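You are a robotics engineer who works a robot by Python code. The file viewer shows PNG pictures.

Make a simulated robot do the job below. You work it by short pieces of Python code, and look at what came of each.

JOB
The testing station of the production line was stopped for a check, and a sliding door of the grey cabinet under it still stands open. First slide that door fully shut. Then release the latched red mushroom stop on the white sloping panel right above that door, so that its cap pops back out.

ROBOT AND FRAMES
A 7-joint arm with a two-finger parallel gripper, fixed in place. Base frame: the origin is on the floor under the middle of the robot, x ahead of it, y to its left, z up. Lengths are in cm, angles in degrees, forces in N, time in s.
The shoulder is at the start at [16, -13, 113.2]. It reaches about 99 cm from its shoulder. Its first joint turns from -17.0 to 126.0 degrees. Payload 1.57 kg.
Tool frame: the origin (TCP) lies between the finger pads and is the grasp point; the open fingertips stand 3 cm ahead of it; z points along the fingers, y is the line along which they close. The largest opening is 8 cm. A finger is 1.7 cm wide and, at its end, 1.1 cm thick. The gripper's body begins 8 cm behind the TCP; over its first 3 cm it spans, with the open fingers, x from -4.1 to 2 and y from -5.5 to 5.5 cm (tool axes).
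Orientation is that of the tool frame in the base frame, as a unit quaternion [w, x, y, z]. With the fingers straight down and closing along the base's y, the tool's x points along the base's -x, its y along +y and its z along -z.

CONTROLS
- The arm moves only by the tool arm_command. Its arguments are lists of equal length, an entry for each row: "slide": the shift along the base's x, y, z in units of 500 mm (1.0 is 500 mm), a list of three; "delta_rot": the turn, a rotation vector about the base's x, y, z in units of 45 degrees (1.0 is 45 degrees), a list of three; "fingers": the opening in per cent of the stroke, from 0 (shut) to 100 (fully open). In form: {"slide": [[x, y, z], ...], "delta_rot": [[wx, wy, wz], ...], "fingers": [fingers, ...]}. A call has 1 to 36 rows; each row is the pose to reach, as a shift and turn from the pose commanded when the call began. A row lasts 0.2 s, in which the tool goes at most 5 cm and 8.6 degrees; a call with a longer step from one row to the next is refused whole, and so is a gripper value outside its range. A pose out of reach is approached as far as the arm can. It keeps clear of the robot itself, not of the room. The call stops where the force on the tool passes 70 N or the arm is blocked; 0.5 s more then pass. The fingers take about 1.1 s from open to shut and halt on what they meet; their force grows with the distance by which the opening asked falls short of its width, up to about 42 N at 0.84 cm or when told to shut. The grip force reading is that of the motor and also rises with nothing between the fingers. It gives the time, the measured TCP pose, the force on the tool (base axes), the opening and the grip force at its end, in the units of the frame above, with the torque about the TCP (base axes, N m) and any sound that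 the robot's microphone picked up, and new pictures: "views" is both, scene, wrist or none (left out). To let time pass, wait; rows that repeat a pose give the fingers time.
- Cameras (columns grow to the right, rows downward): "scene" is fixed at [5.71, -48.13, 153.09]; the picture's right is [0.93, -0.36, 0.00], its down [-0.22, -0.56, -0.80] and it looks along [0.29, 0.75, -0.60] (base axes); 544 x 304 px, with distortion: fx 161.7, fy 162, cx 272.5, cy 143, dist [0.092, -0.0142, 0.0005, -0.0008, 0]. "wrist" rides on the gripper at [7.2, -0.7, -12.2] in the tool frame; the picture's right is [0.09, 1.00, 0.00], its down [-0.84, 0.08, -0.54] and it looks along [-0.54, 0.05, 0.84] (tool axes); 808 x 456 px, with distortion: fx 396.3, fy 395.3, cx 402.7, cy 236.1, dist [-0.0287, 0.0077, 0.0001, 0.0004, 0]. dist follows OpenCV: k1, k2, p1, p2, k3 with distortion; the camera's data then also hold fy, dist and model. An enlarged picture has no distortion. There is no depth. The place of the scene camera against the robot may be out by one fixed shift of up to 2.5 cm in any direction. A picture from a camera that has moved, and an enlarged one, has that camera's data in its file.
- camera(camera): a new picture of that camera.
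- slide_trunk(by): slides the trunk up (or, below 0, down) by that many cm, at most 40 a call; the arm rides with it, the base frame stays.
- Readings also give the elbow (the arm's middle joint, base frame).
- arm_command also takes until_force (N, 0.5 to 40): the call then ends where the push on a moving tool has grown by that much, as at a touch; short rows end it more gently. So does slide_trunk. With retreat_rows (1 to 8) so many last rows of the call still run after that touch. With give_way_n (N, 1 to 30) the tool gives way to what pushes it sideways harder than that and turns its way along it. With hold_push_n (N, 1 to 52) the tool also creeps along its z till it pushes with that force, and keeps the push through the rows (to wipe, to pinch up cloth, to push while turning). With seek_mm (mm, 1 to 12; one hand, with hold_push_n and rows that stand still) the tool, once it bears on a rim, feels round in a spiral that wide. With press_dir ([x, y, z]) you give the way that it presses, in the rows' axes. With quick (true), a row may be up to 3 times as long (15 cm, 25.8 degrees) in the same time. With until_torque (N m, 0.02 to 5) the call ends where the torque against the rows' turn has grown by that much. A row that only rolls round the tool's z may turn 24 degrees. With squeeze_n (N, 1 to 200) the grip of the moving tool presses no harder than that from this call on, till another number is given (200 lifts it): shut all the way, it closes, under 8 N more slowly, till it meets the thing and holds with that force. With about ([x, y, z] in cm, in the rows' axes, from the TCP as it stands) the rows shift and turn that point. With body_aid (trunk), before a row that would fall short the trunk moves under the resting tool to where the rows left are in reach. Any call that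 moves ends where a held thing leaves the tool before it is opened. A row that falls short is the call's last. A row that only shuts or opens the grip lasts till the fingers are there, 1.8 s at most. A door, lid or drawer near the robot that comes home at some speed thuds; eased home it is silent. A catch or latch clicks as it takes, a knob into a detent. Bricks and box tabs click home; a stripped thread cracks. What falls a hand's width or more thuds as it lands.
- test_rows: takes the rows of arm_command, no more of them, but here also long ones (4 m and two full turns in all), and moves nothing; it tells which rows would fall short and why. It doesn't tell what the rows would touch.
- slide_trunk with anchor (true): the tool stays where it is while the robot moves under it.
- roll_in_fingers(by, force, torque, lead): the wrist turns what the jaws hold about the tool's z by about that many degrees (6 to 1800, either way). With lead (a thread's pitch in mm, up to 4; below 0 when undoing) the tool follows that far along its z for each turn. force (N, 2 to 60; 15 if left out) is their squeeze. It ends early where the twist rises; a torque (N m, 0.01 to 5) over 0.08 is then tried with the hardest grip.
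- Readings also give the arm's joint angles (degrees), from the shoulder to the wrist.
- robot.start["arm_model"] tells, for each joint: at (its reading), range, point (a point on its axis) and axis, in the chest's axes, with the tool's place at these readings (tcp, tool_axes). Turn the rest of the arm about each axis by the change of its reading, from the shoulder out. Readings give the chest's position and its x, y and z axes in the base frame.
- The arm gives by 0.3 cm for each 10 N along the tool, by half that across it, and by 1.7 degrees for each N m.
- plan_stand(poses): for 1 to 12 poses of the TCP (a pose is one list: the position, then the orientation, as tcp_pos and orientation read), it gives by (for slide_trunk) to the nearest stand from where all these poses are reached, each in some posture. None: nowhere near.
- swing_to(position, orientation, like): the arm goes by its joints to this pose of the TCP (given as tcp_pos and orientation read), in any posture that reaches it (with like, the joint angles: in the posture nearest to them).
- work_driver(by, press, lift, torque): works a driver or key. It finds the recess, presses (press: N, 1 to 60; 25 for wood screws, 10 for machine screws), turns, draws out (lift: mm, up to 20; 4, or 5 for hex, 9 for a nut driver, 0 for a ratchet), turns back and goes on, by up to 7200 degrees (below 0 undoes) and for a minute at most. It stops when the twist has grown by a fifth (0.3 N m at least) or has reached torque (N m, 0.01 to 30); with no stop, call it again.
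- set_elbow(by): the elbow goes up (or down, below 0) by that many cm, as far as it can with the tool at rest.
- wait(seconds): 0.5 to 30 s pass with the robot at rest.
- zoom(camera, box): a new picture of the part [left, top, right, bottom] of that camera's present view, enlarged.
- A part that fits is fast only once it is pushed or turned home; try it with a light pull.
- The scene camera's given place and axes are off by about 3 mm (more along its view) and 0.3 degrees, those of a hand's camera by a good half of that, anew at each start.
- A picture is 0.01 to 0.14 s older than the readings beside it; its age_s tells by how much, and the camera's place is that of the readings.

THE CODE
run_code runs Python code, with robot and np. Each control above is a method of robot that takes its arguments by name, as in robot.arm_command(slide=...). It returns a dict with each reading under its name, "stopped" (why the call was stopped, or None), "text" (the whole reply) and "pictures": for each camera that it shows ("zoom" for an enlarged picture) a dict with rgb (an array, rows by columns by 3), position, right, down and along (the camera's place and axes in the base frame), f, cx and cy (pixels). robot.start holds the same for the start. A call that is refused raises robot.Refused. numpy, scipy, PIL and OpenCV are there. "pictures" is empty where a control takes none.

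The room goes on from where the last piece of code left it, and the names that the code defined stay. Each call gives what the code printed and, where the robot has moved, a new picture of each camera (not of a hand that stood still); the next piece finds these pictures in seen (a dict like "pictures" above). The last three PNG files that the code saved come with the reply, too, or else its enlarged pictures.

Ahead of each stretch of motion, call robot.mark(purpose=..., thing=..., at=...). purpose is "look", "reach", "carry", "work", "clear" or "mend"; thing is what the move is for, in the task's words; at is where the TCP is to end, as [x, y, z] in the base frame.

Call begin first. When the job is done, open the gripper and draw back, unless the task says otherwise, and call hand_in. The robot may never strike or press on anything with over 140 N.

Request:
begin()

```text
The code runs in /workdir/runs/start0.
t: 0.0
tcp_pos: [43.45, -2.26, 138.22]
orientation: [0.0, -0.001, 1.0, 0.0]
contact_force: [0.5, -0.3, -0.3]
torque: [-0.02, 0.02, -0.02]
gripper_width: 7.99
grip_force: 0.0
joint angles: [4.8, -14.8, 19.1, 97.9, 4.8, 96.2, 14.3]
elbow: [9.39, -11.2, 153.11]
trunk travel left (down, up): [-70.7, 8.3]
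chest position: [16.02, -0.04, 113.0]
chest axes: [[1.0, -0.0004, -0.0003], [0.0004, 1.0, -0.0003], [0.0003, 0.0003, 1.0]]
at 0 s; pictures: scene, wrist
```

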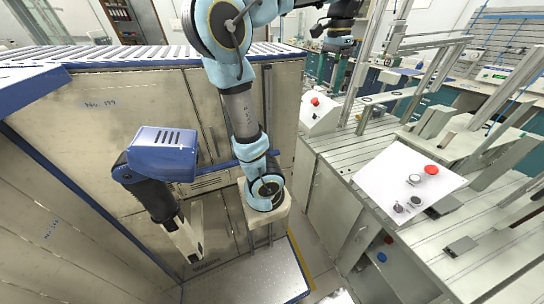

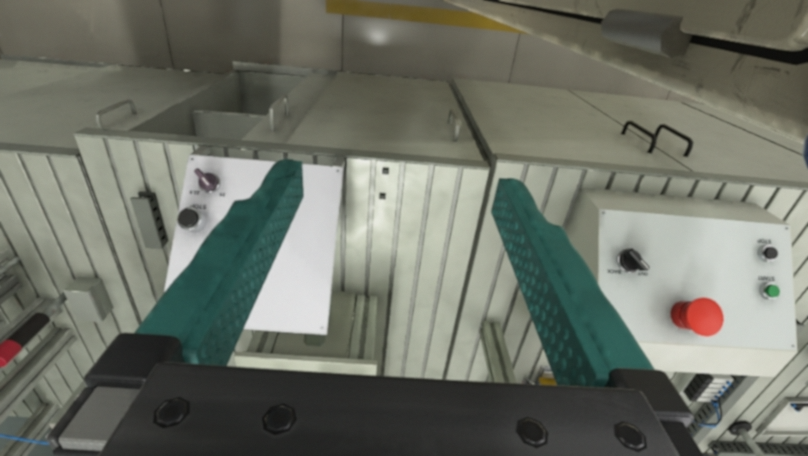

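```python
import json
s=robot.start
for k,v in s.items():
    if k not in('pictures','text'): print(k,v)
for k,v in s['pictures'].items():
    print(k,{a:b for a,b in v.items() if a!='rgb'})
from PIL import Image
z=robot.zoom(camera='scene',box=[290,130,490,300]); 
print({a:b for a,b in z['pictures']['zoom'].items() if a!='rgb'}, z['pictures']['zoom']['rgb'].shape)
Zs=z['pictures']['zoom']
z2=robot.zoom(camera='wrist',box=[60,20,360,220]); Zw0=z2['pictures']['zoom']
z3=robot.zoom(camera='scene',box=[370,145,460,225]); Zs2=z3['pictures']['zoom']
```

```text
stopped None
t 0.0
tcp_pos [43.45, -2.26, 138.22]
orientation [0.0, -0.001, 1.0, 0.0]
contact_force [0.5, -0.3, -0.3]
torque [-0.02, 0.02, -0.02]
gripper_width 7.99
grip_force 0.0
joint angles [4.8, -14.8, 19.1, 97.9, 4.8, 96.2, 14.3]
elbow [9.39, -11.2, 153.11]
trunk travel left (down, up) [-70.7, 8.3]
chest position [16.02, -0.04, 113.0]
chest axes [[1.0, -0.0004, -0.0003], [0.0004, 1.0, -0.0003], [0.0003, 0.0003, 1.0]]
arm_model {'at': [4.78, -14.83, 19.12, 97.88, 4.85, 96.15, 14.28], 'range': [[-15.0, 124.0], [-18.0, 155.0], [-147.0, 147.0], [2.0, 147.0], [-164.0, 164.0], [-115.0, 115.0], [-172.0, 172.0]], 'point': [[-0.03, -13.03, -9.96], [-0.03, -13.03, 0.04], [-3.11, -12.78, 11.72], [-6.65, -11.21, 39.92], [3.87, -8.19, 45.02], [27.28, -2.24, 47.62], [27.28, -2.23, 40.62]], 'axis': [[0.0003, 0.0003, -1.0], [0.0833, 0.9965, 0.0003], [-0.2553, 0.021, 0.9666], [-0.2369, 0.9679, -0.0836], [0.9635, 0.2451, 0.1074], [-0.2465, 0.9691, 0.0004], [0.0001, 0.0004, -1.0]], 'slides': [False, False, False, False, False, False, False], 'tcp': [27.28, -2.23, 25.12], 'tool_axes': [[-1.0, 0.0002, -0.0001], [0.0002, 1.0, 0.0004], [0.0001, 0.0004, -1.0]]}
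scene {'position': array([  5.71, -48.13, 153.09]), 'right': array([ 0.9338, -0.3579,  0.    ]), 'down': array([-0.2154, -0.5621, -0.7986]), 'along': array([ 0.2858,  0.7457, -0.6019]), 'f': 161.7, 'cx': 272.5, 'cy': 143.0, 'fy': 162.0, 'dist': array([ 0.092 , -0.0142,  0.0005, -0.0008,  0.    ]), 'model': 'radial', 'age_s': 0.091}
wrist {'position': array([ 36.33,  -2.88, 150.4 ]), 'right': array([-9.110e-02,  9.958e-01,  4.000e-04]), 'down': array([0.8372, 0.0764, 0.5416]), 'along': array([ 0.5393,  0.0496, -0.8407]), 'f': 396.3, 'cx': 402.7, 'cy': 236.1, 'fy': 395.3, 'dist': array([-0.0287,  0.0077,  0.0001,  0.0004,  0.    ]), 'model': 'radial', 'age_s': 0.037}
{'position': array([  5.71, -48.13, 153.09]), 'right': array([ 0.9338, -0.3579,  0.    ]), 'down': array([-0.2154, -0.5621, -0.7986]), 'along': array([ 0.2858,  0.7457, -0.6019]), 'f': 311.1, 'cx': 66.2, 'cy': 24.9, 'age_s': 0.091} (307, 544, 3)
at 0 s; pictures: 002_zoom.png, 003_zoom.png, 004_zoom.png
```

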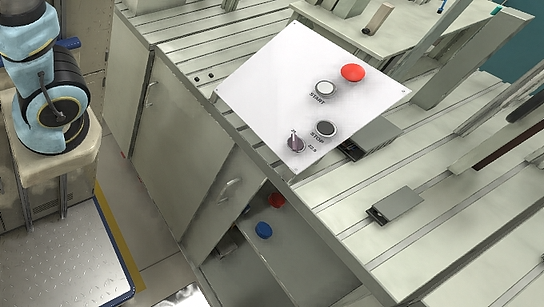

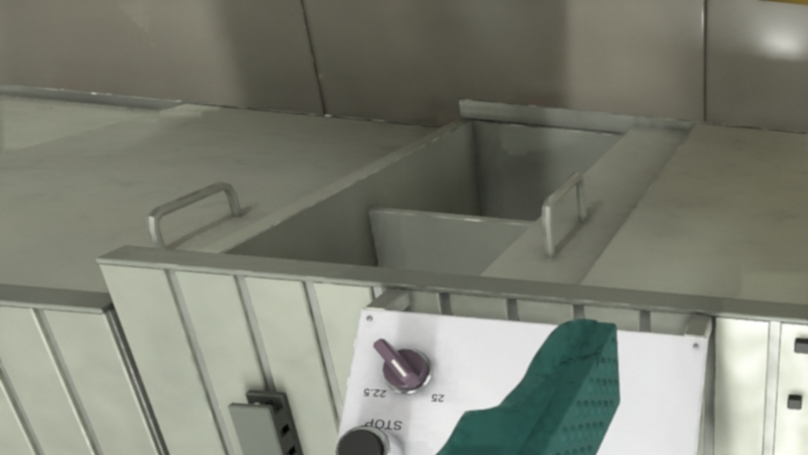

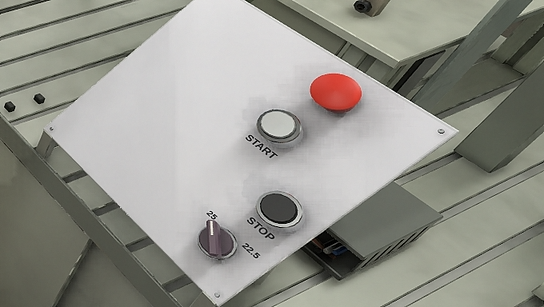

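```python
Zs3=robot.zoom(camera='scene',box=[330,205,420,295])['pictures']['zoom']
Zw3=robot.zoom(camera='wrist',box=[210,55,350,155])['pictures']['zoom']
Zs4=robot.zoom(camera='scene',box=[410,155,455,185])['pictures']['zoom']
for Z in (Zs3,Zw3,Zs4): print({a:b for a,b in Z.items() if a!='rgb'},Z['rgb'].shape)
```

```text
{'position': array([  5.71, -48.13, 153.09]), 'right': array([ 0.9338, -0.3579,  0.    ]), 'down': array([-0.2154, -0.5621, -0.7986]), 'along': array([ 0.2858,  0.7457, -0.6019]), 'f': 592.8, 'cx': -80.2, 'cy': -212.3, 'age_s': 0.091} (307, 544, 3)
{'position': array([ 36.33,  -2.88, 150.4 ]), 'right': array([-9.110e-02,  9.958e-01,  4.000e-04]), 'down': array([0.8372, 0.0764, 0.5416]), 'along': array([ 0.5393,  0.0496, -0.8407]), 'f': 1762.9, 'cx': 955.3, 'cy': 817.4, 'age_s': 0.037} (455, 808, 3)
{'position': array([  5.71, -48.13, 153.09]), 'right': array([ 0.9338, -0.3579,  0.    ]), 'down': array([-0.2154, -0.5621, -0.7986]), 'along': array([ 0.2858,  0.7457, -0.6019]), 'f': 1737.7, 'cx': -1334.6, 'cy': -118.3, 'age_s': 0.091} (307, 544, 3)
at 0 s; pictures: 005_zoom.png, 006_zoom.png, 007_zoom.png
```

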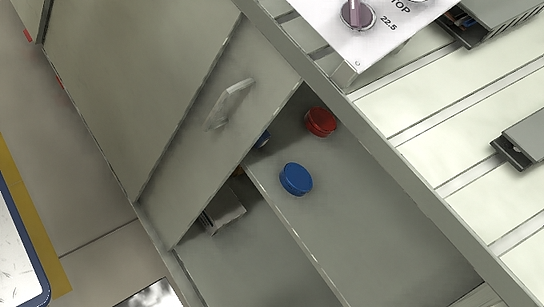

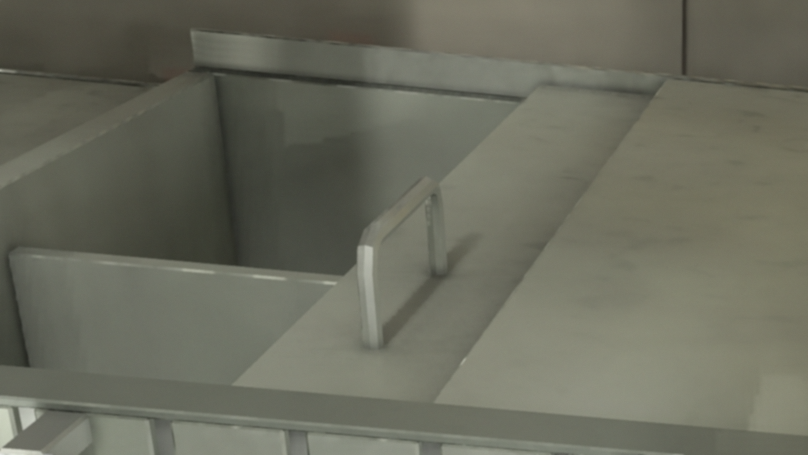

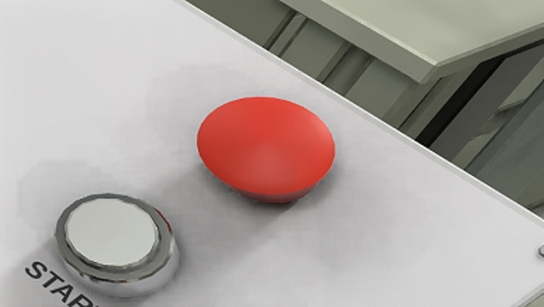

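```python
import cv2
from scipy.spatial.transform import Rotation as R
np.set_printoptions(precision=2,suppress=True)
def ray(P,u,v):
    f=P['f'];fy=P.get('fy',f)
    if 'dist' in P:
        K=np.array([[f,0,P['cx']],[0,fy,P['cy']],[0,0,1.]])
        x,y=cv2.undistortPointsIter(np.array([[[u,v]]],float),K,np.array(P['dist']),None,None,(3,100,1e-9))[0,0]
    else: x,y=(u-P['cx'])/f,(v-P['cy'])/fy
    d=x*np.array(P['right'])+y*np.array(P['down'])+np.array(P['along'])
    return np.array(P['position']),d/np.linalg.norm(d)
def tri(*rs):
    A=np.zeros((3,3));b=np.zeros(3)
    for o,d in rs:
        M=np.eye(3)-np.outer(d,d);A+=M;b+=M@o
    p=np.linalg.solve(A,b)
    return p,[round(float(np.linalg.norm(np.cross(p-o,d))),2) for o,d in rs]
def proj(P,p):
    q=np.array(p)-P['position'];x,y,z=q@P['right'],q@P['down'],q@P['along']
    x/=z;y/=z
    if 'dist' in P:
        k1,k2,p1,p2,k3=P['dist'];r=x*x+y*y;c=1+k1*r+k2*r*r+k3*r**3
        x,y=x*c+2*p1*x*y+p2*(r+2*x*x),y*c+p1*(r+2*y*y)+2*p2*x*y
    return np.array([P['cx']+P['f']*x,P['cy']+P.get('fy',P['f'])*y])
def onplane(r,p0,n):
    o,d=r;n=np.array(n,float);return o+d*((np.array(p0)-o)@n)/(d@n)
S0=s['pictures']['scene'];W0=s['pictures']['wrist']
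print('screw near right',tri(ray(Zs2,217,294.5),ray(Zw0,369.5,318.5)))
print('screw near left',tri(ray(Zs2,52,129),ray(Zw0,696,345)))
print('selector',tri(ray(Zs2,215,241),ray(Zw0,403,367)))
print('stop black',tri(ray(Zs2,278,207),ray(W0,188,217)))
print('bolt1',tri(ray(Zs2,9,104),ray(W0,385.5,171)))
print('bolt2',tri(ray(Zs2,39,96),ray(W0,382,196)))
print('handle top foot',tri(ray(Zs3,251,83),ray(Zw3,372,345)))
print('handle top corner',tri(ray(Zs3,228,92),ray(Zw3,368,243)))
print('handle bot corner',tri(ray(Zs3,206,127),ray(Zw3,430,184)))
print('handle bot foot',tri(ray(Zs3,226,121),ray(Zw3,438,273)))
print('door bottom edge',tri(ray(Zs3,169,250),ray(Zw3,539,86)))
print('front door bottom edge',tri(ray(Zs3,132,203),ray(Zw3,667,80)))
Zs5=robot.zoom(camera='scene',box=[345,218,381,246])['pictures']['zoom']
Zw5=robot.zoom(camera='wrist',box=[400,60,540,180])['pictures']['zoom']
Zw6=robot.zoom(camera='wrist',box=[150,140,360,345])['pictures']['zoom']
```

```text
screw near right (array([ 62.64, -34.08,  90.5 ]), [0.48, 0.48])
screw near left (array([ 62.97, -10.9 ,  89.97]), [0.31, 0.31])
selector (array([ 64.62, -30.72,  93.75]), [0.51, 0.51])
stop black (array([ 68.12, -31.88,  99.28]), [0.49, 0.49])
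bolt1 (array([63.84, -3.13, 86.47]), [0.37, 0.37])
bolt2 (array([68.71, -3.44, 86.56]), [0.35, 0.35])
handle top foot (array([ 63.48, -26.62,  71.42]), [0.53, 0.53])
handle top corner (array([ 59.04, -26.45,  71.8 ]), [0.25, 0.25])
handle bot corner (array([ 59.06, -26.42,  61.26]), [0.16, 0.16])
handle bot foot (array([ 63.6 , -26.56,  59.77]), [0.42, 0.42])
door bottom edge (array([ 63.41, -30.47,  14.84]), [0.09, 0.09])
front door bottom edge (array([ 62.28, -21.36,  13.59]), [0.23, 0.23])
at 0 s; pictures: 008_zoom.png, 009_zoom.png, 010_zoom.png
```

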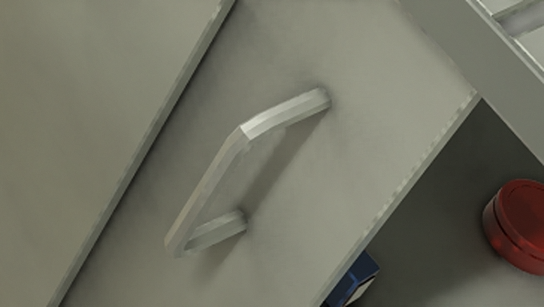

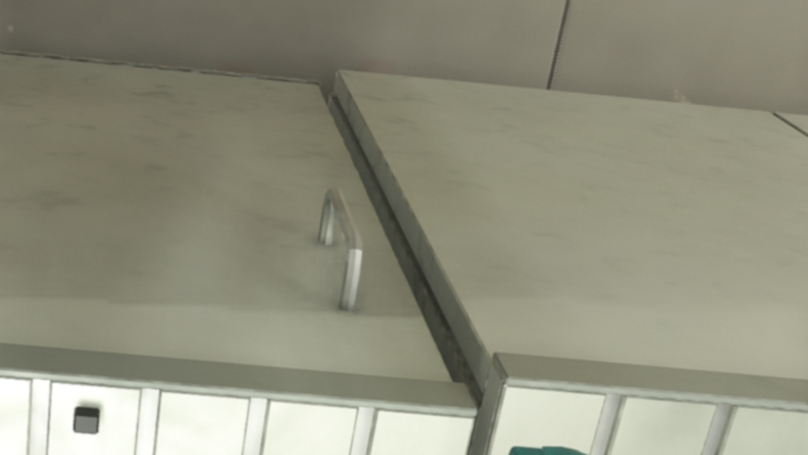

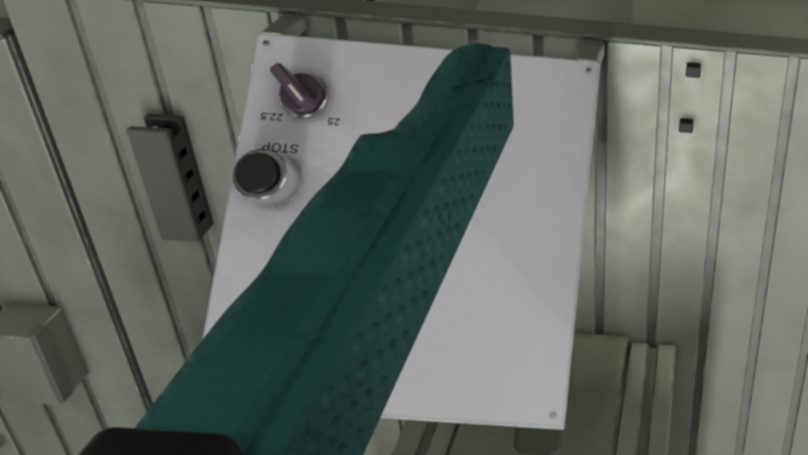

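```python
ex=[1,0,0];ez=[0,0,1]
for nm,uv in dict(inner_bot=(212,72),side_outer_bot=(192,68),side_inner_mid=(0,187),side_outer=(0,163),shelf_l=(10,250),shelf_r=(338,280),dooredge1=(233,384),dooredge2=(539,86),fd1=(435,402),fd2=(667,80)).items():
    print(nm,[onplane(ray(Zw3,*uv),[x,0,0],ex) for x in (62,63.5,65)])
print('side top',[onplane(ray(Zw0,226,252),[x,0,0],ex) for x in (62,63.5,65)])
for uv in [(98,260),(808,322),(126,247),(808,302)]:
    print('table edge',uv,[onplane(ray(Zw0,*uv),[0,0,z],ez) for z in (85.8,80)])
print('far left screw wrist', ray(Zw6,552.5,414.5))
Zs6=robot.zoom(camera='scene',box=[345,130,475,230])['pictures']['zoom']
Zs7=robot.zoom(camera='scene',box=[380,130,420,155])['pictures']['zoom']
Zs8=robot.zoom(camera='scene',box=[290,80,360,140])['pictures']['zoom']
```

```text
inner_bot [array([ 62.  , -49.07,  27.64]), array([ 63.5 , -51.77,  20.47]), array([ 65.  , -54.47,  13.3 ])]
side_outer_bot [array([ 62.  , -50.57,  27.02]), array([ 63.5 , -53.36,  19.81]), array([ 65.  , -56.15,  12.6 ])]
side_inner_mid [array([ 62.  , -48.79,  58.6 ]), array([ 63.5 , -51.47,  53.23]), array([ 65.  , -54.15,  47.87])]
side_outer [array([ 62.  , -50.76,  54.15]), array([ 63.5 , -53.56,  48.53]), array([ 65.  , -56.36,  42.9 ])]
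shelf_l [array([ 62.  , -43.88,  68.63]), array([ 63.5 , -46.27,  63.85]), array([ 65.  , -48.67,  59.07])]
shelf_r [array([ 62.  , -29.07,  68.68]), array([ 63.5 , -30.6 ,  63.91]), array([ 65.  , -32.13,  59.13])]
dooredge1 [array([ 62.  , -28.99,  82.97]), array([ 63.5 , -30.52,  79.03]), array([ 65.  , -32.04,  75.09])]
dooredge2 [array([ 62.  , -29.  ,  22.27]), array([ 63.5 , -30.53,  14.79]), array([ 65.  , -32.06,   7.3 ])]
fd1 [array([ 62.  , -21.13,  83.01]), array([ 63.5 , -22.2 ,  79.08]), array([ 65.  , -23.26,  75.14])]
fd2 [array([ 62.  , -21.15,  16.1 ]), array([ 63.5 , -22.22,   8.25]), array([ 65.  , -23.29,   0.41])]
side top [array([ 62.  , -48.59,  82.73]), array([ 63.5 , -51.26,  78.77]), array([ 65.  , -53.93,  74.82])]
table edge (98, 260) [array([ 62.33, -56.22,  85.8 ]), array([ 64.66, -61.01,  80.  ])]
table edge (808, 322) [array([62.4 , -2.95, 85.8 ]), array([64.74, -2.95, 80.  ])]
table edge (126, 247) [array([ 61.12, -53.79,  85.8 ]), array([ 63.35, -58.36,  80.  ])]
table edge (808, 302) [array([60.77, -3.06, 85.8 ]), array([62.97, -3.08, 80.  ])]
far left screw wrist (array([ 36.33,  -2.88, 150.4 ]), array([ 0.72, -0.13, -0.68]))
at 0 s; pictures: 011_zoom.png, 012_zoom.png, 013_zoom.png
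```

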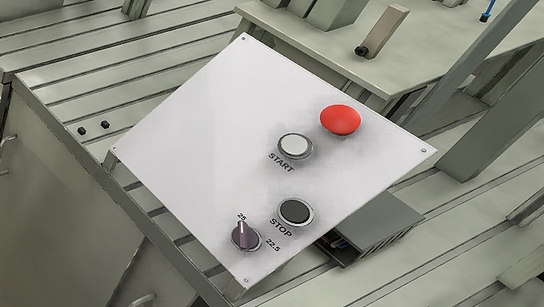

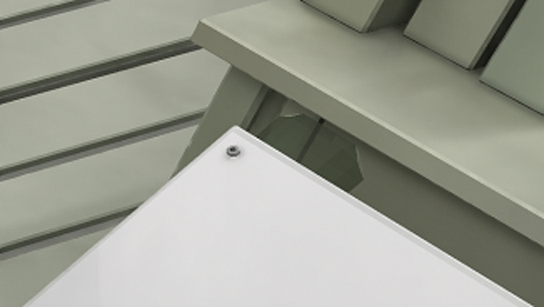

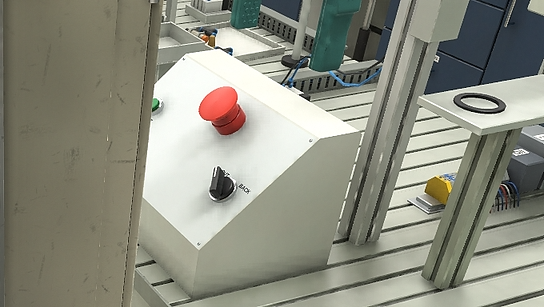

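```python
a=tri(ray(Zs2,217,294.5),ray(Zw0,369.5,318.5))[0]
b=tri(ray(Zs2,52,129),ray(Zw0,696,345))[0]
c,e=tri(ray(Zs7,233,151),ray(Zw6,552.5,414.5));print(a,b,c,e)
n=np.cross(b-a,c-b);n/=np.linalg.norm(n);n*=np.sign(n[2]);print(n,np.degrees(np.arccos(n[2])))
print('far right',onplane(ray(Zs2,441,131),a,n))
for h in (0,1,2,3,4): print(h,onplane(ray(Zs4,266,146),a+h*n,n))
p=onplane(ray(Zs4,266,146),a+2.5*n,n)
for uv in [(197,146),(335,150),(260,97),(272,194)]:
    q=onplane(ray(Zs4,*uv),a+2.5*n,n);print(q,np.linalg.norm(q-p))
print('other stop',tri(ray(Zs8,218,103),ray(W0,704,317)))
print('other sel',tri(ray(Zs8,219,183),ray(W0,631,260)))
print('other screw',tri(ray(Zs8,198,245),ray(W0,603,212)))
```

```text
[ 62.64 -34.08  90.5 ] [ 62.97 -10.9   89.97] [ 80.91 -10.89 107.35] [0.53, 0.53]
[-0.7   0.03  0.72] 44.11541767806645
far right [ 79.98 -33.97 107.3 ]
0 [ 78.62 -26.48 105.71]
1 [ 77.76 -26.74 106.27]
2 [ 76.89 -26.99 106.83]
3 [ 76.02 -27.25 107.4 ]
4 [ 75.16 -27.51 107.96]
[ 75.52 -25.76 106.16] 1.9061570272482176
[ 77.27 -28.52 107.95] 1.8223649560372501
[ 77.46 -25.78 108.03] 1.9069143850476789
[ 75.5  -28.41 106.24] 1.8262878339755135
other stop (array([ 75.64,  48.37, 105.7 ]), [0.18, 0.18])
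other sel (array([69.92, 37.14, 99.5 ]), [0.31, 0.31])
other screw (array([65.39, 33.64, 92.65]), [0.14, 0.14])
at 0 s; pictures: none, as the robot has not moved
```

```python
def Rq(q): return R.from_quat([q[1],q[2],q[3],q[0]])
def qR(r): x,y,z,w=r.as_quat(); return [float(w),float(x),float(y),float(z)]
Rdown=Rq([0,0,1,0])
def tilt(deg): return R.from_rotvec([0,-np.radians(deg),0])*Rdown   # fingers swing from down toward +x
print(tilt(45).as_matrix())
def rows(p0,r0,poses):
    sl=[[float(x) for x in (np.array(p)-p0)/50] for p,r,f in poses]
    dr=[[float(x) for x in np.degrees((r*r0.inv()).as_rotvec())/45] for p,r,f in poses]
    return dict(slide=sl,delta_rot=dr,fingers=[float(f) for p,r,f in poses])
p0=np.array(s['tcp_pos']);r0=Rq(s['orientation'])
for t in (45,55,65):
    r=tilt(t);zz=r.as_matrix()[:,2]
    H=np.array([59.4,-26.5,66.5])
    ps=[(H-9*zz,r,60),(H,r,60),(H+[0,-24,0],r,10),(H+[0,-24,0]-9*zz,r,60),([54,-38,100],tilt(45),80),([69,-27,114],tilt(45),80),([76.5,-27,107],tilt(45),80)]
    print(t,robot.test_rows(**rows(p0,r0,ps))['text'])
    print(robot.plan_stand(poses=[[float(x) for x in p]+qR(r) for p,r,f in ps])['text'])
```

```text
[[-0.71  0.    0.71]
 [ 0.    1.    0.  ]
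 [-0.71  0.   -0.71]]
45 would fall short: row 1, 2, 3, 4, 5 (row 1: joint 1, 2 at its end (1 is at the shoulder); short by 59.9 cm and 38.0 degrees; another posture of the arm reaches the last pose; with body_aid the robot looks for a place from which the rows are in reach)
by: 0.0
55 would fall short: row 1, 2, 3, 4, 5 (row 1: joint 1, 2 at its end (1 is at the shoulder); short by 63.0 cm and 49.0 degrees; another posture of the arm reaches the last pose; with body_aid the robot looks for a place from which the rows are in reach)
by: 0.0
65 would fall short: row 1, 2, 3, 4, 5, 6 (row 1: joint 1, 2 at its end (1 is at the shoulder); short by 66.0 cm and 59.0 degrees; another posture of the arm reaches the last pose; with body_aid the robot looks for a place from which the rows are in reach)
by: 0.0
at 0 s; pictures: scene, wrist
```

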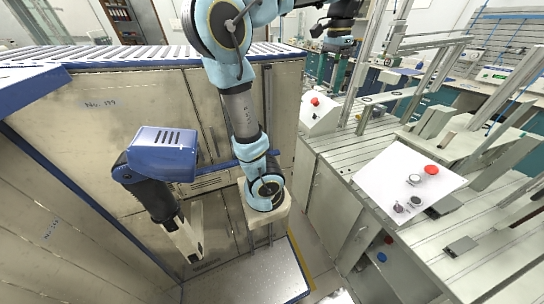

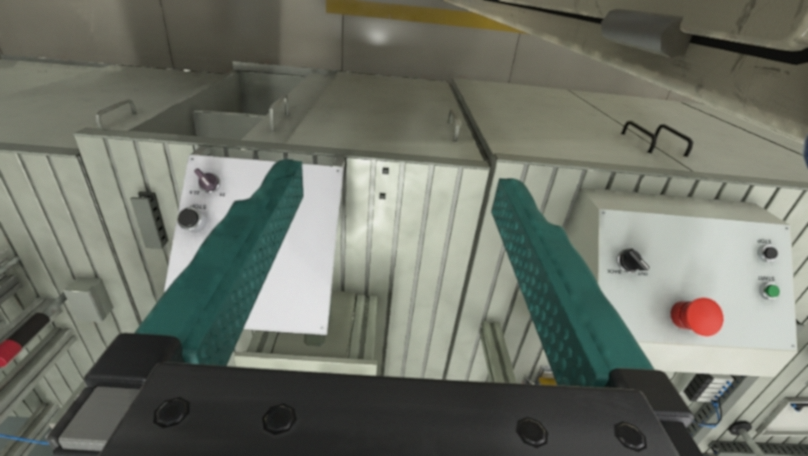

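```python
AM=s['arm_model']
def fk(q,chest=None):
    chest=np.array(s['chest position']) if chest is None else np.array(chest)
    Rm=np.eye(3);t=np.zeros(3);pts=[]
    for i in range(7):
        ax=np.array(AM['axis'][i]);ax/=np.linalg.norm(ax);pt=np.array(AM['point'][i])
        pts.append(Rm@pt+t+chest)
        Ri=R.from_rotvec(ax*np.radians(q[i]-AM['at'][i])).as_matrix()
        t=t+Rm@(pt-Ri@pt);Rm=Rm@Ri
    return Rm@np.array(AM['tcp'])+t+chest,R.from_matrix(Rm@np.array(AM['tool_axes']).T),np.array(pts)
q0=np.array(s['joint angles'])
print(fk(q0)[0],fk(q0)[2])
from scipy.optimize import least_squares
lo,hi=np.array(AM['range']).T
def ik(p,r,qi,chest=None,w=0.01):
    def f(q):
        P,Q,_=fk(q,chest);return np.r_[P-p,np.degrees((Q*r.inv()).as_rotvec())*.5,w*(q-qi)]
    o=least_squares(f,np.clip(qi,lo+.01,hi-.01),bounds=(lo,hi));return o.x,np.linalg.norm(o.fun[:6])
r=tilt(45);zz=r.as_matrix()[:,2]
for dz in (0,-20,-40):
    q=q0.copy();ch=np.array(s['chest position'])+[0,0,dz];print('dz',dz)
    for u in np.linspace(0,1,11)[1:]:
        p=(p0+[0,0,dz])*(1-u)+(H-9*zz)*u
        q,e=ik(p,tilt(45*u),q,ch);print(p,q,round(e,2),fk(q,ch)[2][3])
    for p in (H,H+[0,-12,0],H+[0,-24,0],np.array([53,-50,73]),np.array([54,-38,100]),np.array([69,-27,114]),np.array([76.5,-27,107])):
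        q,e=ik(p,r,q,ch);print(p,q,round(e,2),fk(q,ch)[2][3])
ps=[(p0*(1-u)+(H-9*zz)*u,tilt(45*u),60) for u in np.linspace(0,1,21)[1:]]
print(robot.test_rows(**rows(p0,r0,ps))['text'])
```

```text
[ 43.3   -2.32 138.1 ] [[ 15.99 -13.07 103.04]
 [ 15.99 -13.07 113.04]
 [ 12.92 -12.82 124.72]
 [  9.39 -11.25 152.92]
 [ 19.92  -8.24 158.01]
 [ 43.33  -2.31 160.6 ]
 [ 43.32  -2.3  153.6 ]]
dz 0
[ 44.41  -4.68 131.68] [  5.42 -17.85  16.34 110.88   4.17  81.9    9.94] 0.01 [  7.34 -11.16 152.53]
[ 45.37  -7.11 125.15] [ -8.08 -18.     3.65 122.52  -0.75  66.95  11.88] 0.24 [  7.29 -14.07 152.55]
[ 46.33  -9.53 118.61] [ -6.92 -17.64   0.88 133.59  -2.01  50.72   8.88] 0.01 [  7.55 -14.05 152.61]
[ 47.28 -11.96 112.08] [ -5.62 -13.69  -2.55 143.01  -2.88  32.74   5.23] 0.01 [ 10.29 -13.82 153.1 ]
[ 48.24 -14.38 105.54] [ -4.93  -4.05  -7.76 147.     1.82  16.74  -4.57] 1.77 [ 17.04 -13.52 153.49]
[ 49.2  -16.8   99.01] [ 28.81  10.52  21.14 147.     2.42   1.67 -11.27] 4.22 [ 26.24 -17.13 151.98]
[ 50.16 -19.23  92.47] [ 32.68  27.08  18.71 147.    -3.4  -17.17 -14.76] 5.05 [ 34.86 -23.71 147.22]
[ 51.12 -21.65  85.94] [ 36.56  44.81  14.96 147.   -10.05 -39.8  -19.77] 3.79 [ 41.54 -30.78 138.95]
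[ 52.08 -24.08  79.4 ] [ 39.23  60.4   10.96 147.   -15.22 -61.41 -25.21] 0.15 [ 45.05 -35.85 129.6 ]
[ 53.04 -26.5   72.86] [ 42.2   72.82   7.94 137.87 -22.58 -67.69 -26.52] 0.01 [ 45.7  -39.3  121.24]
[ 59.4 -26.5  66.5] [ 38.28  79.92  10.38 123.04 -19.26 -60.66 -24.54] 0.0 [ 48.08 -37.51 116.3 ]
[ 59.4 -38.5  66.5] [ 48.71  77.37   5.83 113.46 -36.2  -49.26 -15.62] 0.01 [ 42.78 -42.98 118.05]
[ 59.4 -50.5  66.5] [ 56.53  77.78   3.32  98.55 -57.27 -40.25   1.83] 0.02 [ 38.34 -46.48 117.75]
[ 53 -50  73] [ 61.02  67.79   0.84 112.44 -60.1  -44.42  -0.84] 0.0 [ 34.82 -46.96 124.64]
[ 54 -38 100] [ 57.21  22.61   9.85 140.31 -64.33 -32.06  19.81] 0.02 [ 26.85 -28.73 148.74]
[ 69 -27 114] [  30.47   10.77   10.9   123.75 -101.04  -12.64   85.67] 0.17 [ 26.09 -18.18 151.89]
[ 76.5 -27.  107. ] [ 18.39  25.35   1.27 114.52 -74.46 -12.18  61.33] 0.08 [ 35.73 -19.56 147.77]
dz -20
[ 44.41  -4.68 113.68] [  5.49 -17.65  16.19 107.53   4.06  85.05   9.97] 0.01 [  7.49 -11.18 132.56]
[ 45.37  -7.11 109.15] [-10.32 -18.     1.92 116.08  -1.37  73.75  12.49] 0.51 [  7.37 -14.52 132.55]
[ 46.33  -9.53 104.61] [ -8.17 -18.    -0.08 124.02  -2.19  61.91   8.94] 1.07 [  7.34 -14.33 132.55]
[ 47.28 -11.96 100.08] [ -3.1  -18.    -0.34 132.39  -1.31  48.59   3.49] 0.86 [  7.26 -13.58 132.55]
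[ 48.24 -14.38  95.54] [ -2.66 -17.49  -4.65 140.65  -1.11  34.32  -1.25] 0.01 [  7.62 -13.79 132.62]
[ 49.2  -16.8   91.01] [ -4.98 -12.98 -12.34 146.91   2.16  19.03  -9.58] 0.01 [ 10.75 -14.38 133.14]
[ 50.16 -19.23  86.47] [-15.    -4.18 -29.07 147.    30.82  10.42 -43.72] 2.33 [ 16.92 -14.79 133.46]
[ 51.12 -21.65  81.94] [ -15.      8.96  -38.85  147.    100.27   18.86 -118.53] 3.85 [ 25.58 -13.05 132.35]
[ 52.08 -24.08  77.4 ] [ -11.16   25.79  -43.8   147.    119.53   40.03 -140.73] 4.31 [ 36.19 -11.85 128.08]
[ 53.04 -26.5   72.86] [  -3.64   41.73  -41.39  147.    130.82   60.8  -152.9 ] 3.47 [ 45.09 -13.82 121.15]
[ 59.4 -26.5  66.5] [  -6.52   53.74  -34.67  142.06  147.16   65.79 -155.  ] 0.01 [ 50.39 -11.38 114.28]
[ 59.4 -38.5  66.5] [   7.26   57.18  -40.51  130.89  130.73   67.56 -150.4 ] 0.01 [ 50.84 -20.08 112.38]
[ 59.4 -50.5  66.5] [  18.98   62.14  -44.18  114.92  118.95   69.2  -142.05] 0.01 [ 50.01 -27.66 109.38]
[ 53 -50  73] [  19.8    53.35  -50.67  124.09  110.26   73.1  -144.46] 0.0 [ 46.76 -27.37 115.1 ]
[ 54 -38 100] [ 14.66  -3.23 -32.72 128.28  58.33  35.92 -91.32] 0.07 [ 16.43 -15.38 133.44]
[ 69 -27 114] [  1.37  -0.06 -19.25 101.8   24.15  37.64 -34.49] 0.05 [ 19.59 -14.46 133.32]
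[ 76.5 -27.  107. ] [  4.11  11.92 -15.57  98.88  33.14  29.93 -41.21] 0.01 [ 27.88 -14.99 131.67]
dz -40
[44.41 -4.68 95.68] [  5.57 -17.28  16.09 104.05   3.93  88.17  10.04] 0.0 [  7.74 -11.2  112.61]
[45.37 -7.11 93.15] [ -9.94 -18.     2.12 109.64  -1.24  80.1   12.14] 0.43 [  7.35 -14.45 112.55]
[46.33 -9.53 90.61] [ -8.12 -18.    -0.04 114.1   -2.01  72.36   8.53] 1.47 [  7.34 -14.32 112.55]
[ 47.28 -11.96  88.08] [ -2.85 -18.    -0.13 118.92  -1.02  63.69   3.07] 2.16 [  7.26 -13.53 112.55]
[ 48.24 -14.38  85.54] [  2.97 -18.    -0.15 124.15   1.43  54.14  -3.78] 2.43 [  7.26 -12.64 112.55]
[ 49.2  -16.8   83.01] [  9.04 -18.    -0.21 129.77   6.11  43.96 -12.85] 2.17 [  7.36 -11.73 112.55]
[ 50.16 -19.23  80.47] [ 14.87 -18.    -0.49 135.62  14.43  33.83 -25.47] 1.3 [  7.53 -10.88 112.55]
[ 51.12 -21.65  77.94] [  9.43 -17.83  -9.52 141.06  21.1   23.69 -36.27] 0.02 [  7.33 -12.3  112.56]
[ 52.08 -24.08  75.4 ] [ -7.69 -15.4  -29.52 144.32  33.19  13.64 -53.39] 0.05 [  8.89 -15.98 112.77]
[ 53.04 -26.5   72.86] [  -8.9    -9.27  -38.09  146.5    86.24   15.57 -111.31] 0.16 [ 12.94 -16.   113.29]
[ 59.4 -26.5  66.5] [ -12.09   12.14  -41.26  142.65  118.81   29.57 -137.55] 0.04 [ 27.61 -13.23 111.8 ]
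[ 59.4 -38.5  66.5] [   3.85   21.9   -44.97  131.47   99.49   43.75 -128.11] 0.02 [ 33.34 -17.02 109.38]
[ 59.4 -50.5  66.5] [  18.1    33.1   -45.56  115.43   91.02   56.23 -122.11] 0.01 [ 38.21 -23.28 105.29]
[ 53 -50  73] [  16.94   21.94  -52.05  119.17   78.83   57.74 -117.45] 0.01 [ 31.62 -21.07 109.5 ]
[ 54 -38 100] [ 21.29 -10.03 -22.57 101.43  31.48  57.34 -54.73] 0.04 [ 12.21 -13.23 113.33]
[ 69 -27 114] [  7.15   6.15 -15.94  61.72  18.39  70.34 -21.91] 0.03 [ 23.83 -15.15 112.69]
[ 76.5 -27.  107. ] [  6.29  13.03 -14.98  64.98  19.7   60.25 -22.82] 0.0 [ 28.55 -15.49 111.43]
would fall short: row 4, 5, 9, 10, 11, 12, 13, 14, 15, 16, 17, 18, 19, 20 (row 4: joint 1, 2 at its end (1 is at the shoulder); short by 3.5 cm and 3.0 degrees; another posture of the arm reaches the last pose; with body_aid the robot looks for a place from which the rows are in reach)
at 0 s; pictures: scene, wrist
```

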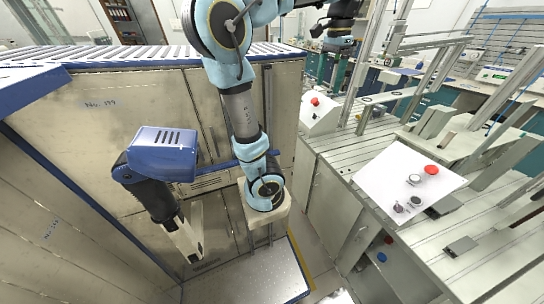

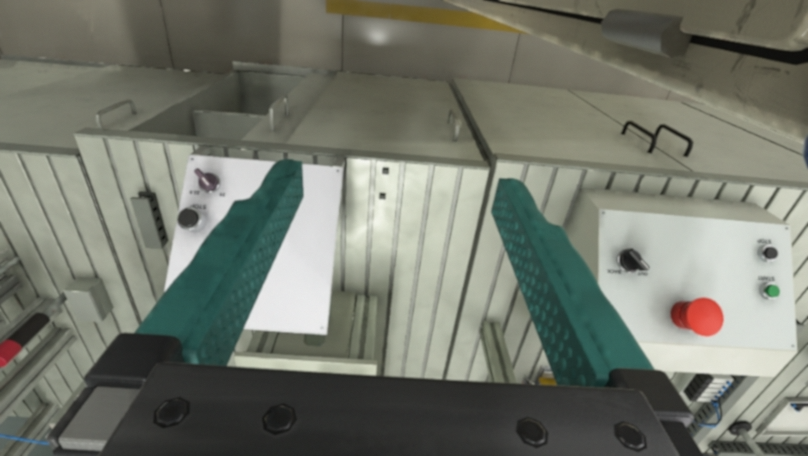

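```python
def bez(P,u):
    P=[np.array(p,float) for p in P]
    while len(P)>1: P=[a*(1-u)+b*u for a,b in zip(P[:-1],P[1:])]
    return P[0]
def sm(u): u=np.clip(u,0,1); return u*u*(3-2*u)
def ease(u): return 0.5*u+0.5*sm(u)
H=np.array([59.4,-26.5,66.5]);r=tilt(45);zz=r.as_matrix()[:,2]
PRE=H-8*zz
N=26
ps=[]
for u in np.linspace(0,1,N+1)[1:]:
    e=ease(u)
    ps.append((bez([p0,[52,-16,126],[53,-26.5,100],PRE],e),tilt(45*sm((e-0.15)/0.85)),100-40*u))
P=np.array([p0]+[p for p,_,_ in ps]);print(np.linalg.norm(np.diff(P,axis=0),axis=1).max())
print(robot.test_rows(**rows(p0,r0,ps))['text'])
more=[(H,r,60),(H+[0,-12,0],r,60),(H+[0,-24,0],r,60),([53,-50,73],r,60),([53,-46,88],r,60),([55,-40,102],r,60),([62,-32,113],r,60),([69,-27,114],r,60),([76.5,-27,107],r,60)]
print(robot.test_rows(**rows(p0,r0,ps+more))['text'])
q=q0.copy()
for p,rr,f in ps+more:
    q,e=ik(np.array(p),rr,q);print(np.array(p),q,round(e,2),fk(q)[2][3])
```

```text
3.629139435006343
would fall short: row 16, 17, 18, 19, 20, 21, 22, 23, 24, 25, 26 (row 16: joint 4 at its end (1 is at the shoulder); short by 1.3 cm and 2.0 degrees; another posture of the arm reaches the last pose; with body_aid the robot looks for a place from which the rows are in reach)
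would fall short: row 16, 17, 18, 19, 20, 21, 22, 23, 24, 25, 26, 27 (row 16: joint 4 at its end (1 is at the shoulder); short by 1.3 cm and 2.0 degrees; another posture of the arm reaches the last pose; with body_aid the robot looks for a place from which the rows are in reach)
[ 43.99  -3.14 137.42] [  5.16 -14.4   18.19  98.79   4.46  94.93  12.88] 0.0 [  9.69 -11.29 152.97]
[ 44.6   -4.17 136.41] [  5.62 -14.15  17.08 100.32   4.12  93.24  11.21] 0.0 [  9.9  -11.34 153.01]
[ 45.27  -5.34 135.19] [  6.14 -13.81  15.86 102.11   3.73  91.21   9.36] 0.0 [ 10.17 -11.39 153.05]
[ 45.98  -6.62 133.76] [  6.74 -13.34  14.58 104.13   3.32  88.82   7.39] 0.0 [ 10.52 -11.45 153.1 ]
[ 46.71  -7.99 132.09] [  7.4  -12.72  13.25 106.36   2.89  86.05   5.34] 0.0 [ 10.98 -11.53 153.17]
[ 47.43  -9.43 130.2 ] [  8.12 -12.02  11.91 108.86   2.46  82.73   3.24] 0.0 [ 11.49 -11.63 153.23]
[ 48.14 -10.92 128.08] [  8.88 -11.4   10.53 111.79   2.08  78.49   1.08] 0.0 [ 11.94 -11.73 153.28]
[ 48.82 -12.43 125.73] [  9.67 -10.84   9.12 115.14   1.8   73.27  -1.15] 0.0 [ 12.35 -11.84 153.32]
[ 49.46 -13.93 123.16] [ 10.48 -10.26   7.67 118.9    1.7   67.05  -3.48] 0.0 [ 12.77 -11.96 153.36]
[ 50.06 -15.42 120.39] [ 11.29  -9.54   6.16 123.01   1.86  59.81  -5.99] 0.0 [ 13.27 -12.12 153.4 ]
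[ 50.6  -16.86 117.43] [ 12.08  -8.53   4.56 127.4    2.45  51.55  -8.87] 0.0 [ 13.97 -12.34 153.45]
[ 51.09 -18.23 114.31] [ 12.8   -7.     2.82 131.95   3.8   42.31 -12.48] 0.0 [ 15.01 -12.67 153.49]
[ 51.52 -19.53 111.05] [ 13.4   -4.71   0.85 136.51   6.78  32.17 -17.76] 0.01 [ 16.56 -13.17 153.5 ]
[ 51.9  -20.74 107.68] [ 14.16  -1.36  -1.06 140.86  14.29  21.43 -27.65] 0.02 [ 18.82 -13.88 153.4 ]
[ 52.23 -21.83 104.24] [ 21.46   3.29   3.72 144.69  37.4   11.29 -53.23] 0.08 [ 21.85 -15.12 153.03]
[ 52.52 -22.81 100.75] [  13.61    9.46   -7.45  147.    100.06   10.91 -118.52] 0.51 [ 26.01 -16.04 152.13]
[ 52.75 -23.67  97.27] [   5.3    18.2   -19.5   147.    123.38   21.2  -143.54] 1.6 [ 31.87 -15.87 150.16]
[ 52.96 -24.4   93.82] [   3.86   27.53  -23.88  147.    132.44   32.94 -153.63] 2.21 [ 37.61 -16.13 147.11]
[ 53.12 -25.    90.44] [   4.42   36.97  -25.2   147.    138.6    44.89 -160.14] 2.27 [ 42.82 -16.82 143.1 ]
[ 53.26 -25.49  87.18] [   5.55   45.89  -24.78  147.    143.96   56.11 -165.11] 1.77 [ 47.07 -17.74 138.53]
[ 53.38 -25.86  84.08] [   6.62   53.66  -23.39  147.    148.82   65.7  -168.97] 0.79 [ 50.15 -18.6  134.02]
[ 53.48 -26.14  81.16] [   7.63   60.04  -21.69  146.07  152.31   72.36 -171.37] 0.0 [ 52.18 -19.38 130.02]
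[ 53.57 -26.32  78.48] [   8.25   65.55  -20.63  143.49  154.12   76.15 -172.  ] 0.0 [ 53.57 -19.91 126.39]
[ 53.64 -26.43  76.06] [   8.31   70.15  -19.98  140.9   155.64   78.71 -172.  ] 0.0 [ 54.52 -20.05 123.27]
[ 53.7  -26.49  73.94] [   8.39   73.8   -19.31  138.47  156.92   80.14 -172.  ] 0.0 [ 55.08 -20.15 120.75]
[ 53.74 -26.5   72.16] [   8.47   76.61  -18.71  136.32  157.93   80.81 -172.  ] 0.0 [ 55.41 -20.21 118.78]
[ 59.4 -26.5  66.5] [   7.38   81.39  -15.8   123.07  161.24   72.09 -169.58] 0.0 [ 55.9  -19.31 115.36]
[ 59.4 -38.5  66.5] [  17.64   82.54  -24.58  113.49  146.16   69.71 -162.88] 0.01 [ 54.   -26.86 114.75]
[ 59.4 -50.5  66.5] [  27.19   85.2   -31.39   98.55  133.37   67.11 -152.73] 0.01 [ 51.01 -33.35 113.09]
[ 53 -50  73] [  28.51   77.8   -35.66  112.46  128.69   74.86 -157.42] 0.0 [ 50.09 -34.19 118.45]
[ 53 -46  88] [  19.88   56.86  -44.06  128.71  118.69   72.59 -152.81] 0.01 [ 48.22 -27.62 132.71]
[ 55 -40 102] [   3.77   31.68  -53.81  136.29  105.71   57.47 -138.92] 0.02 [ 38.85 -17.75 146.1 ]
[ 62 -32 113] [ -14.92   10.17  -51.11  130.89   88.46   30.44 -109.42] 0.04 [ 25.97 -13.57 152.25]
[ 69 -27 114] [-15.    13.35 -40.03 123.48  86.    23.15 -97.09] 0.02 [ 28.42 -12.35 151.54]
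[ 76.5 -27.  107. ] [ -11.98   30.01  -37.04  114.65  103.69   28.02 -107.42] 0.02 [ 38.82 -10.64 146.36]
at 0 s; pictures: scene, wrist
```

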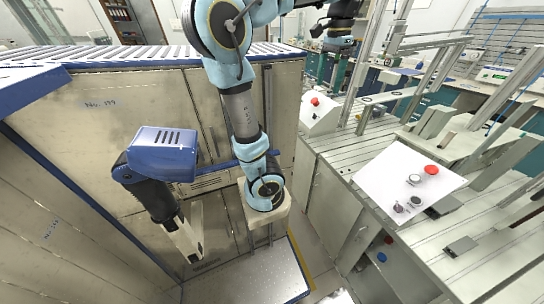

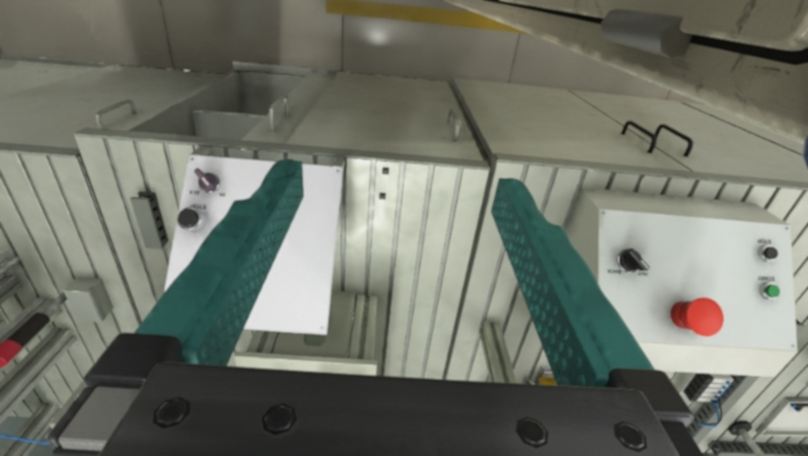

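```python
for T in (30,35,40):
  for dz in (40,0):
    r=tilt(T);zz=r.as_matrix()[:,2]
    up=np.array([0,0,dz])
    PRE=H+[-6,0,5]
    N=14 if dz else 26
    ps=[]
    for u in np.linspace(0,1,N+1)[1:]:
        e=ease(u)
        if dz: ps.append((bez([p0,[52,-16,132],PRE+up],e),tilt(T*sm((e-0.1)/0.9)),100-40*u))
        else: ps.append((bez([p0,[53,-18,126],[54,-28,100],PRE],e),tilt(T*sm((e-0.45)/0.55)),100-40*u))
    more=[(H,r),(H+[0,-12,0],r),(H+[0,-24,0],r),([53,-50,72],r),([53,-46,88],tilt(40)),([55,-40,102],tilt(45)),([62,-32,113],tilt(45)),([69,-27,114],tilt(45)),([76.5,-27,107],tilt(45))]
    more=[(np.array(p)+up,rr,60) for p,rr in more]
    o=robot.test_rows(**rows(p0,r0,ps+more));print(T,dz,o['text'])
    if T==35 and dz:
        q=q0.copy()
        for p,rr,f in ps+more:
            q,e=ik(np.array(p),rr,q);print(np.array(p)-up,q,round(e,2),fk(q)[2][3]-up)
print(o.keys())
```

```text
30 40 every row is in reach
30 0 every row is in reach
35 40 every row is in reach
[44.17 -3.44 97.66] [  5.31 -14.18  17.87  98.25   4.32  95.27  12.44] 0.0 [  9.86 -11.31 113.  ]
[45.07 -4.95 96.85] [  6.01 -13.62  16.25  99.26   3.78  93.84  10.06] 0.0 [ 10.29 -11.39 113.07]
[46.09 -6.74 95.76] [  6.86 -13.18  14.39 100.79   3.17  91.46   7.28] 0.0 [ 10.64 -11.47 113.12]
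[47.17 -8.72 94.37] [  7.79 -13.25  12.3  103.23   2.62  87.41   4.18] 0.0 [ 10.63 -11.51 113.12]
[ 48.24 -10.83  92.68] [  8.75 -13.85   9.99 106.68   2.29  81.55   0.84] 0.0 [ 10.25 -11.52 113.07]
[ 49.27 -13.01  90.69] [  9.65 -14.82   7.46 111.09   2.36  73.98  -2.73] 0.0 [  9.6  -11.49 112.97]
[ 50.21 -15.19  88.43] [ 10.39 -15.84   4.68 116.26   2.98  65.05  -6.63] 0.0 [  8.91 -11.47 112.85]
[ 51.04 -17.32  85.94] [ 10.82 -16.53   1.56 121.81   4.31  55.27 -11.09] 0.0 [  8.42 -11.53 112.76]
[ 51.74 -19.35  83.3 ] [ 10.69 -16.48  -2.09 127.25   6.61  45.34 -16.47] 0.01 [  8.41 -11.8  112.77]
[ 52.3  -21.23  80.59] [  9.6  -15.46  -6.57 132.12  10.29  35.97 -23.24] 0.01 [  9.01 -12.36 112.89]
[ 52.74 -22.92  77.92] [  7.05 -13.52 -12.3  136.05  15.99  27.89 -31.99] 0.01 [ 10.22 -13.21 113.09]
[ 53.05 -24.39  75.42] [  2.79 -10.95 -19.43 138.87  24.5   21.77 -43.34] 0.02 [ 11.89 -14.19 113.28]
[ 53.27 -25.59  73.24] [ -2.05  -8.09 -26.87 140.64  36.21  18.1  -57.42] 0.03 [ 13.83 -14.93 113.41]
[ 53.4 -26.5  71.5] [ -4.75  -5.24 -31.88 141.58  48.94  16.94 -71.85] 0.04 [ 15.78 -15.17 113.45]
[ 59.4 -26.5  66.5] [  -1.96    9.75  -27.68  136.88   85.12   18.05 -103.6 ] 0.08 [ 26.27 -14.55 112.15]
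[ 59.4 -38.5  66.5] [  10.66   18.4   -33.57  126.41   76.68   32.76 -106.13] 0.01 [ 31.11 -18.13 110.23]
[ 59.4 -50.5  66.5] [  22.91   29.25  -35.74  110.84   71.85   46.02 -105.85] 0.01 [ 35.77 -23.93 106.63]
[ 53 -50  72] [  22.76   19.37  -40.79  115.35   62.33   49.27 -102.85] 0.01 [ 29.89 -21.68 110.06]
[ 53 -46  88] [ 18.06   1.74 -38.45 107.71  42.63  54.38 -76.82] 0.02 [ 19.3  -16.72 113.21]
[ 55 -40 102] [ 15.87  -6.8  -29.45  95.02  31.73  60.85 -54.35] 0.01 [ 14.12 -14.55 113.44]
[ 62 -32 113] [  9.45  -1.18 -22.02  71.76  22.69  70.47 -31.68] 0.02 [ 18.49 -14.99 113.38]
[ 69 -27 114] [  4.35   6.28 -19.3   61.63  19.05  70.52 -22.23] 0.01 [ 23.93 -14.98 112.67]
[ 76.5 -27.  107. ] [  3.89  13.19 -18.29  64.98  20.97  60.47 -23.51] 0.0 [ 28.67 -15.17 111.41]
35 0 every row is in reach
40 40 would fall short: row 9 (row 9: joint 2 at its end (1 is at the shoulder); short by 3.3 cm and 6.0 degrees; another posture of the arm reaches the last pose; with body_aid the robot looks for a place from which the rows are in reach)
40 0 every row is in reach
dict_keys(['stopped', 'text', 'every row is in reach', 'pictures'])
at 0 s; pictures: scene, wrist
```

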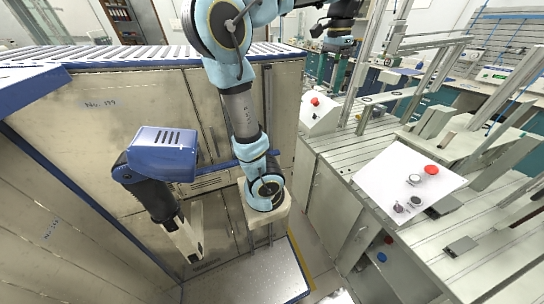

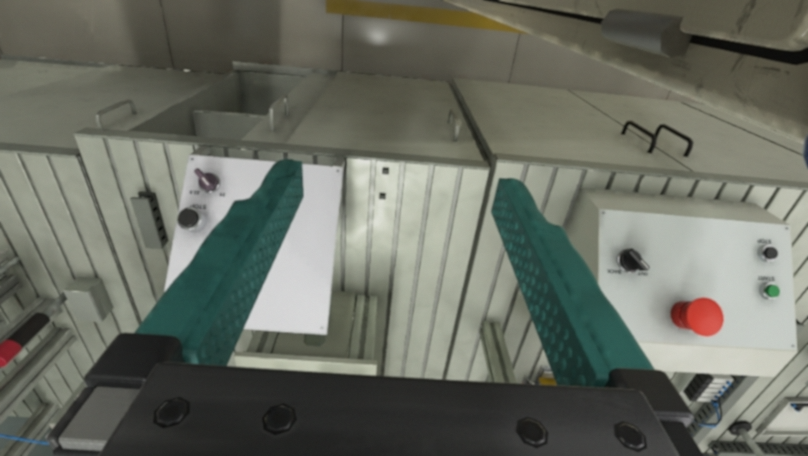

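```python
T=35
PRE=H+[-6,0,5]
robot.mark(purpose='reach',thing='handle of the sliding door',at=[float(x) for x in PRE])
o=robot.slide_trunk(by=-40);print(o['text'])
p0=np.array(o['tcp_pos']);r0=Rq(o['orientation'])
N=14;ps=[]
for u in np.linspace(0,1,N+1)[1:]:
    e=ease(u)
    ps.append((bez([p0,[52,-16,92],PRE],e),tilt(T*sm((e-0.1)/0.9)),100-45*u))
t=robot.test_rows(**rows(p0,r0,ps));print(t['text'])
if o['stopped'] is None and 'every row' in t['text']:
    o=robot.arm_command(**rows(p0,r0,ps));print(o['text'])
    CP,CR=PRE.copy(),tilt(T)
```

```text
t: 5.2
tcp_pos: [43.25, -2.19, 98.22]
orientation: [0.0, -0.001, 1.0, 0.0]
contact_force: [0.1, -0.5, 0.1]
torque: [-0.03, -0.01, 0.0]
gripper_width: 7.99
grip_force: 0.0
joint angles: [4.9, -14.8, 19.2, 97.7, 4.8, 96.3, 14.3]
elbow: [9.38, -10.85, 112.95]
trunk travel left (down, up): [-30.7, 48.3]
chest position: [16.05, -0.05, 73.14]
chest axes: [[1.0, 0.0, -0.0003], [0.0, 1.0, -0.0003], [0.0003, 0.0003, 1.0]]
every row is in reach
t: 8.8
tcp_pos: [53.48, -26.44, 71.69]
orientation: [0.301, 0.0, 0.954, 0.0]
contact_force: [-0.7, -0.4, -0.1]
torque: [-0.05, 0.02, 0.02]
gripper_width: 4.33
grip_force: 0.0
joint angles: [-5.5, -5.2, -32.6, 141.4, 48.8, 17.0, -71.7]
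elbow: [15.97, -15.19, 113.75]
joints allow a turn about the tool's z of: [250.0, -100.0]
trunk travel left (down, up): [-30.7, 48.3]
chest position: [16.05, -0.07, 73.18]
chest axes: [[1.0, 0.0, -0.0003], [0.0, 1.0, -0.0001], [0.0003, 0.0001, 1.0]]
at 9 s; pictures: scene, wrist
```

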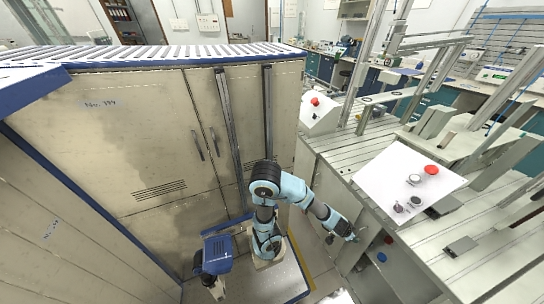

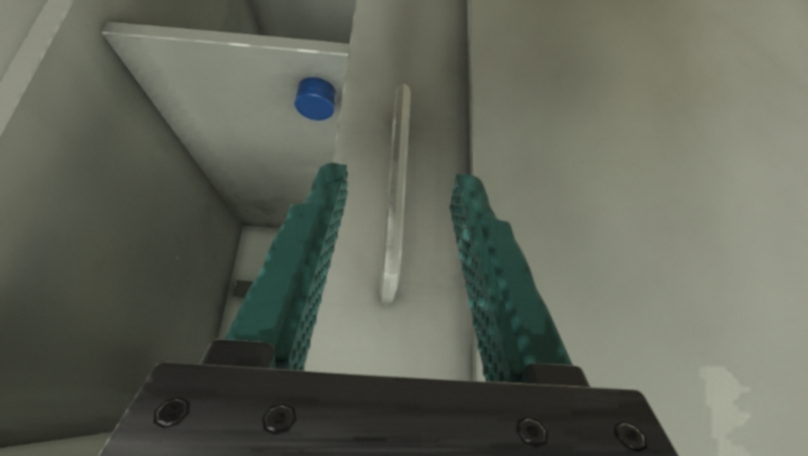

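```python
W1=seen['wrist'];S1=seen['scene']
print({a:b for a,b in W1.items() if a!='rgb'})
print('top corner',tri(ray(W1,391,283),ray(Zw3,368,243)))
print('bot corner',tri(ray(W1,403,90),ray(Zw3,430,184)))
print('top foot',tri(ray(W1,387,298),ray(Zw3,372,345)))
print('shelf corner',tri(ray(W1,103,32),ray(Zw3,9,255)))
for uv in [(355,5),(335,150),(467,5),(471,170),(0,135),(60,0),(33,0),(0,78)]:
    print(uv,[onplane(ray(W1,*uv),[x,0,0],ex) for x in (62,63.5)])
Z1=robot.zoom(camera='wrist',box=[280,60,520,330])['pictures']['zoom']
Z2=robot.zoom(camera='scene',box=[310,195,400,265])['pictures']['zoom']
Z3=robot.zoom(camera='wrist',box=[0,0,360,240])['pictures']['zoom']
```

```text
{'position': array([ 40.74, -27.3 ,  77.5 ]), 'right': array([-0.08,  1.  , -0.05]), 'down': array([0.38, 0.08, 0.92]), 'along': array([ 0.92,  0.05, -0.38]), 'f': 396.3, 'cx': 402.7, 'cy': 236.1, 'fy': 395.3, 'dist': array([-0.03,  0.01,  0.  ,  0.  ,  0.  ]), 'model': 'radial', 'age_s': 0.028}
top corner (array([ 59.13, -26.58,  72.36]), [0.15, 0.15])
bot corner (array([ 59.45, -26.77,  60.28]), [0.0, 0.0])
top foot (array([ 63.75, -26.75,  72.07]), [0.01, 0.01])
shelf corner (array([ 68.71, -54.3 ,  48.12]), [0.04, 0.04])
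(355, 5) [array([ 62.  , -30.79,  50.07]), array([ 63.5 , -31.03,  48.13])]
(335, 150) [array([ 62.  , -30.71,  63.28]), array([ 63.5 , -30.95,  62.27])]
(467, 5) [array([ 62.  , -22.14,  48.73]), array([ 63.5 , -21.78,  46.7 ])]
(471, 170) [array([ 62.  , -22.05,  63.87]), array([ 63.5 , -21.68,  62.91])]
(0, 135) [array([ 62.  , -50.94,  64.2 ]), array([ 63.5 , -52.61,  63.27])]
(60, 0) [array([ 62.  , -51.84,  52.46]), array([ 63.5 , -53.57,  50.7 ])]
(33, 0) [array([ 62.  , -53.64,  52.71]), array([ 63.5 , -55.5 ,  50.96])]
(0, 78) [array([ 62.  , -52.81,  59.91]), array([ 63.5 , -54.61,  58.67])]
at 9 s; pictures: 037_zoom.png, 038_zoom.png, 039_zoom.png
```

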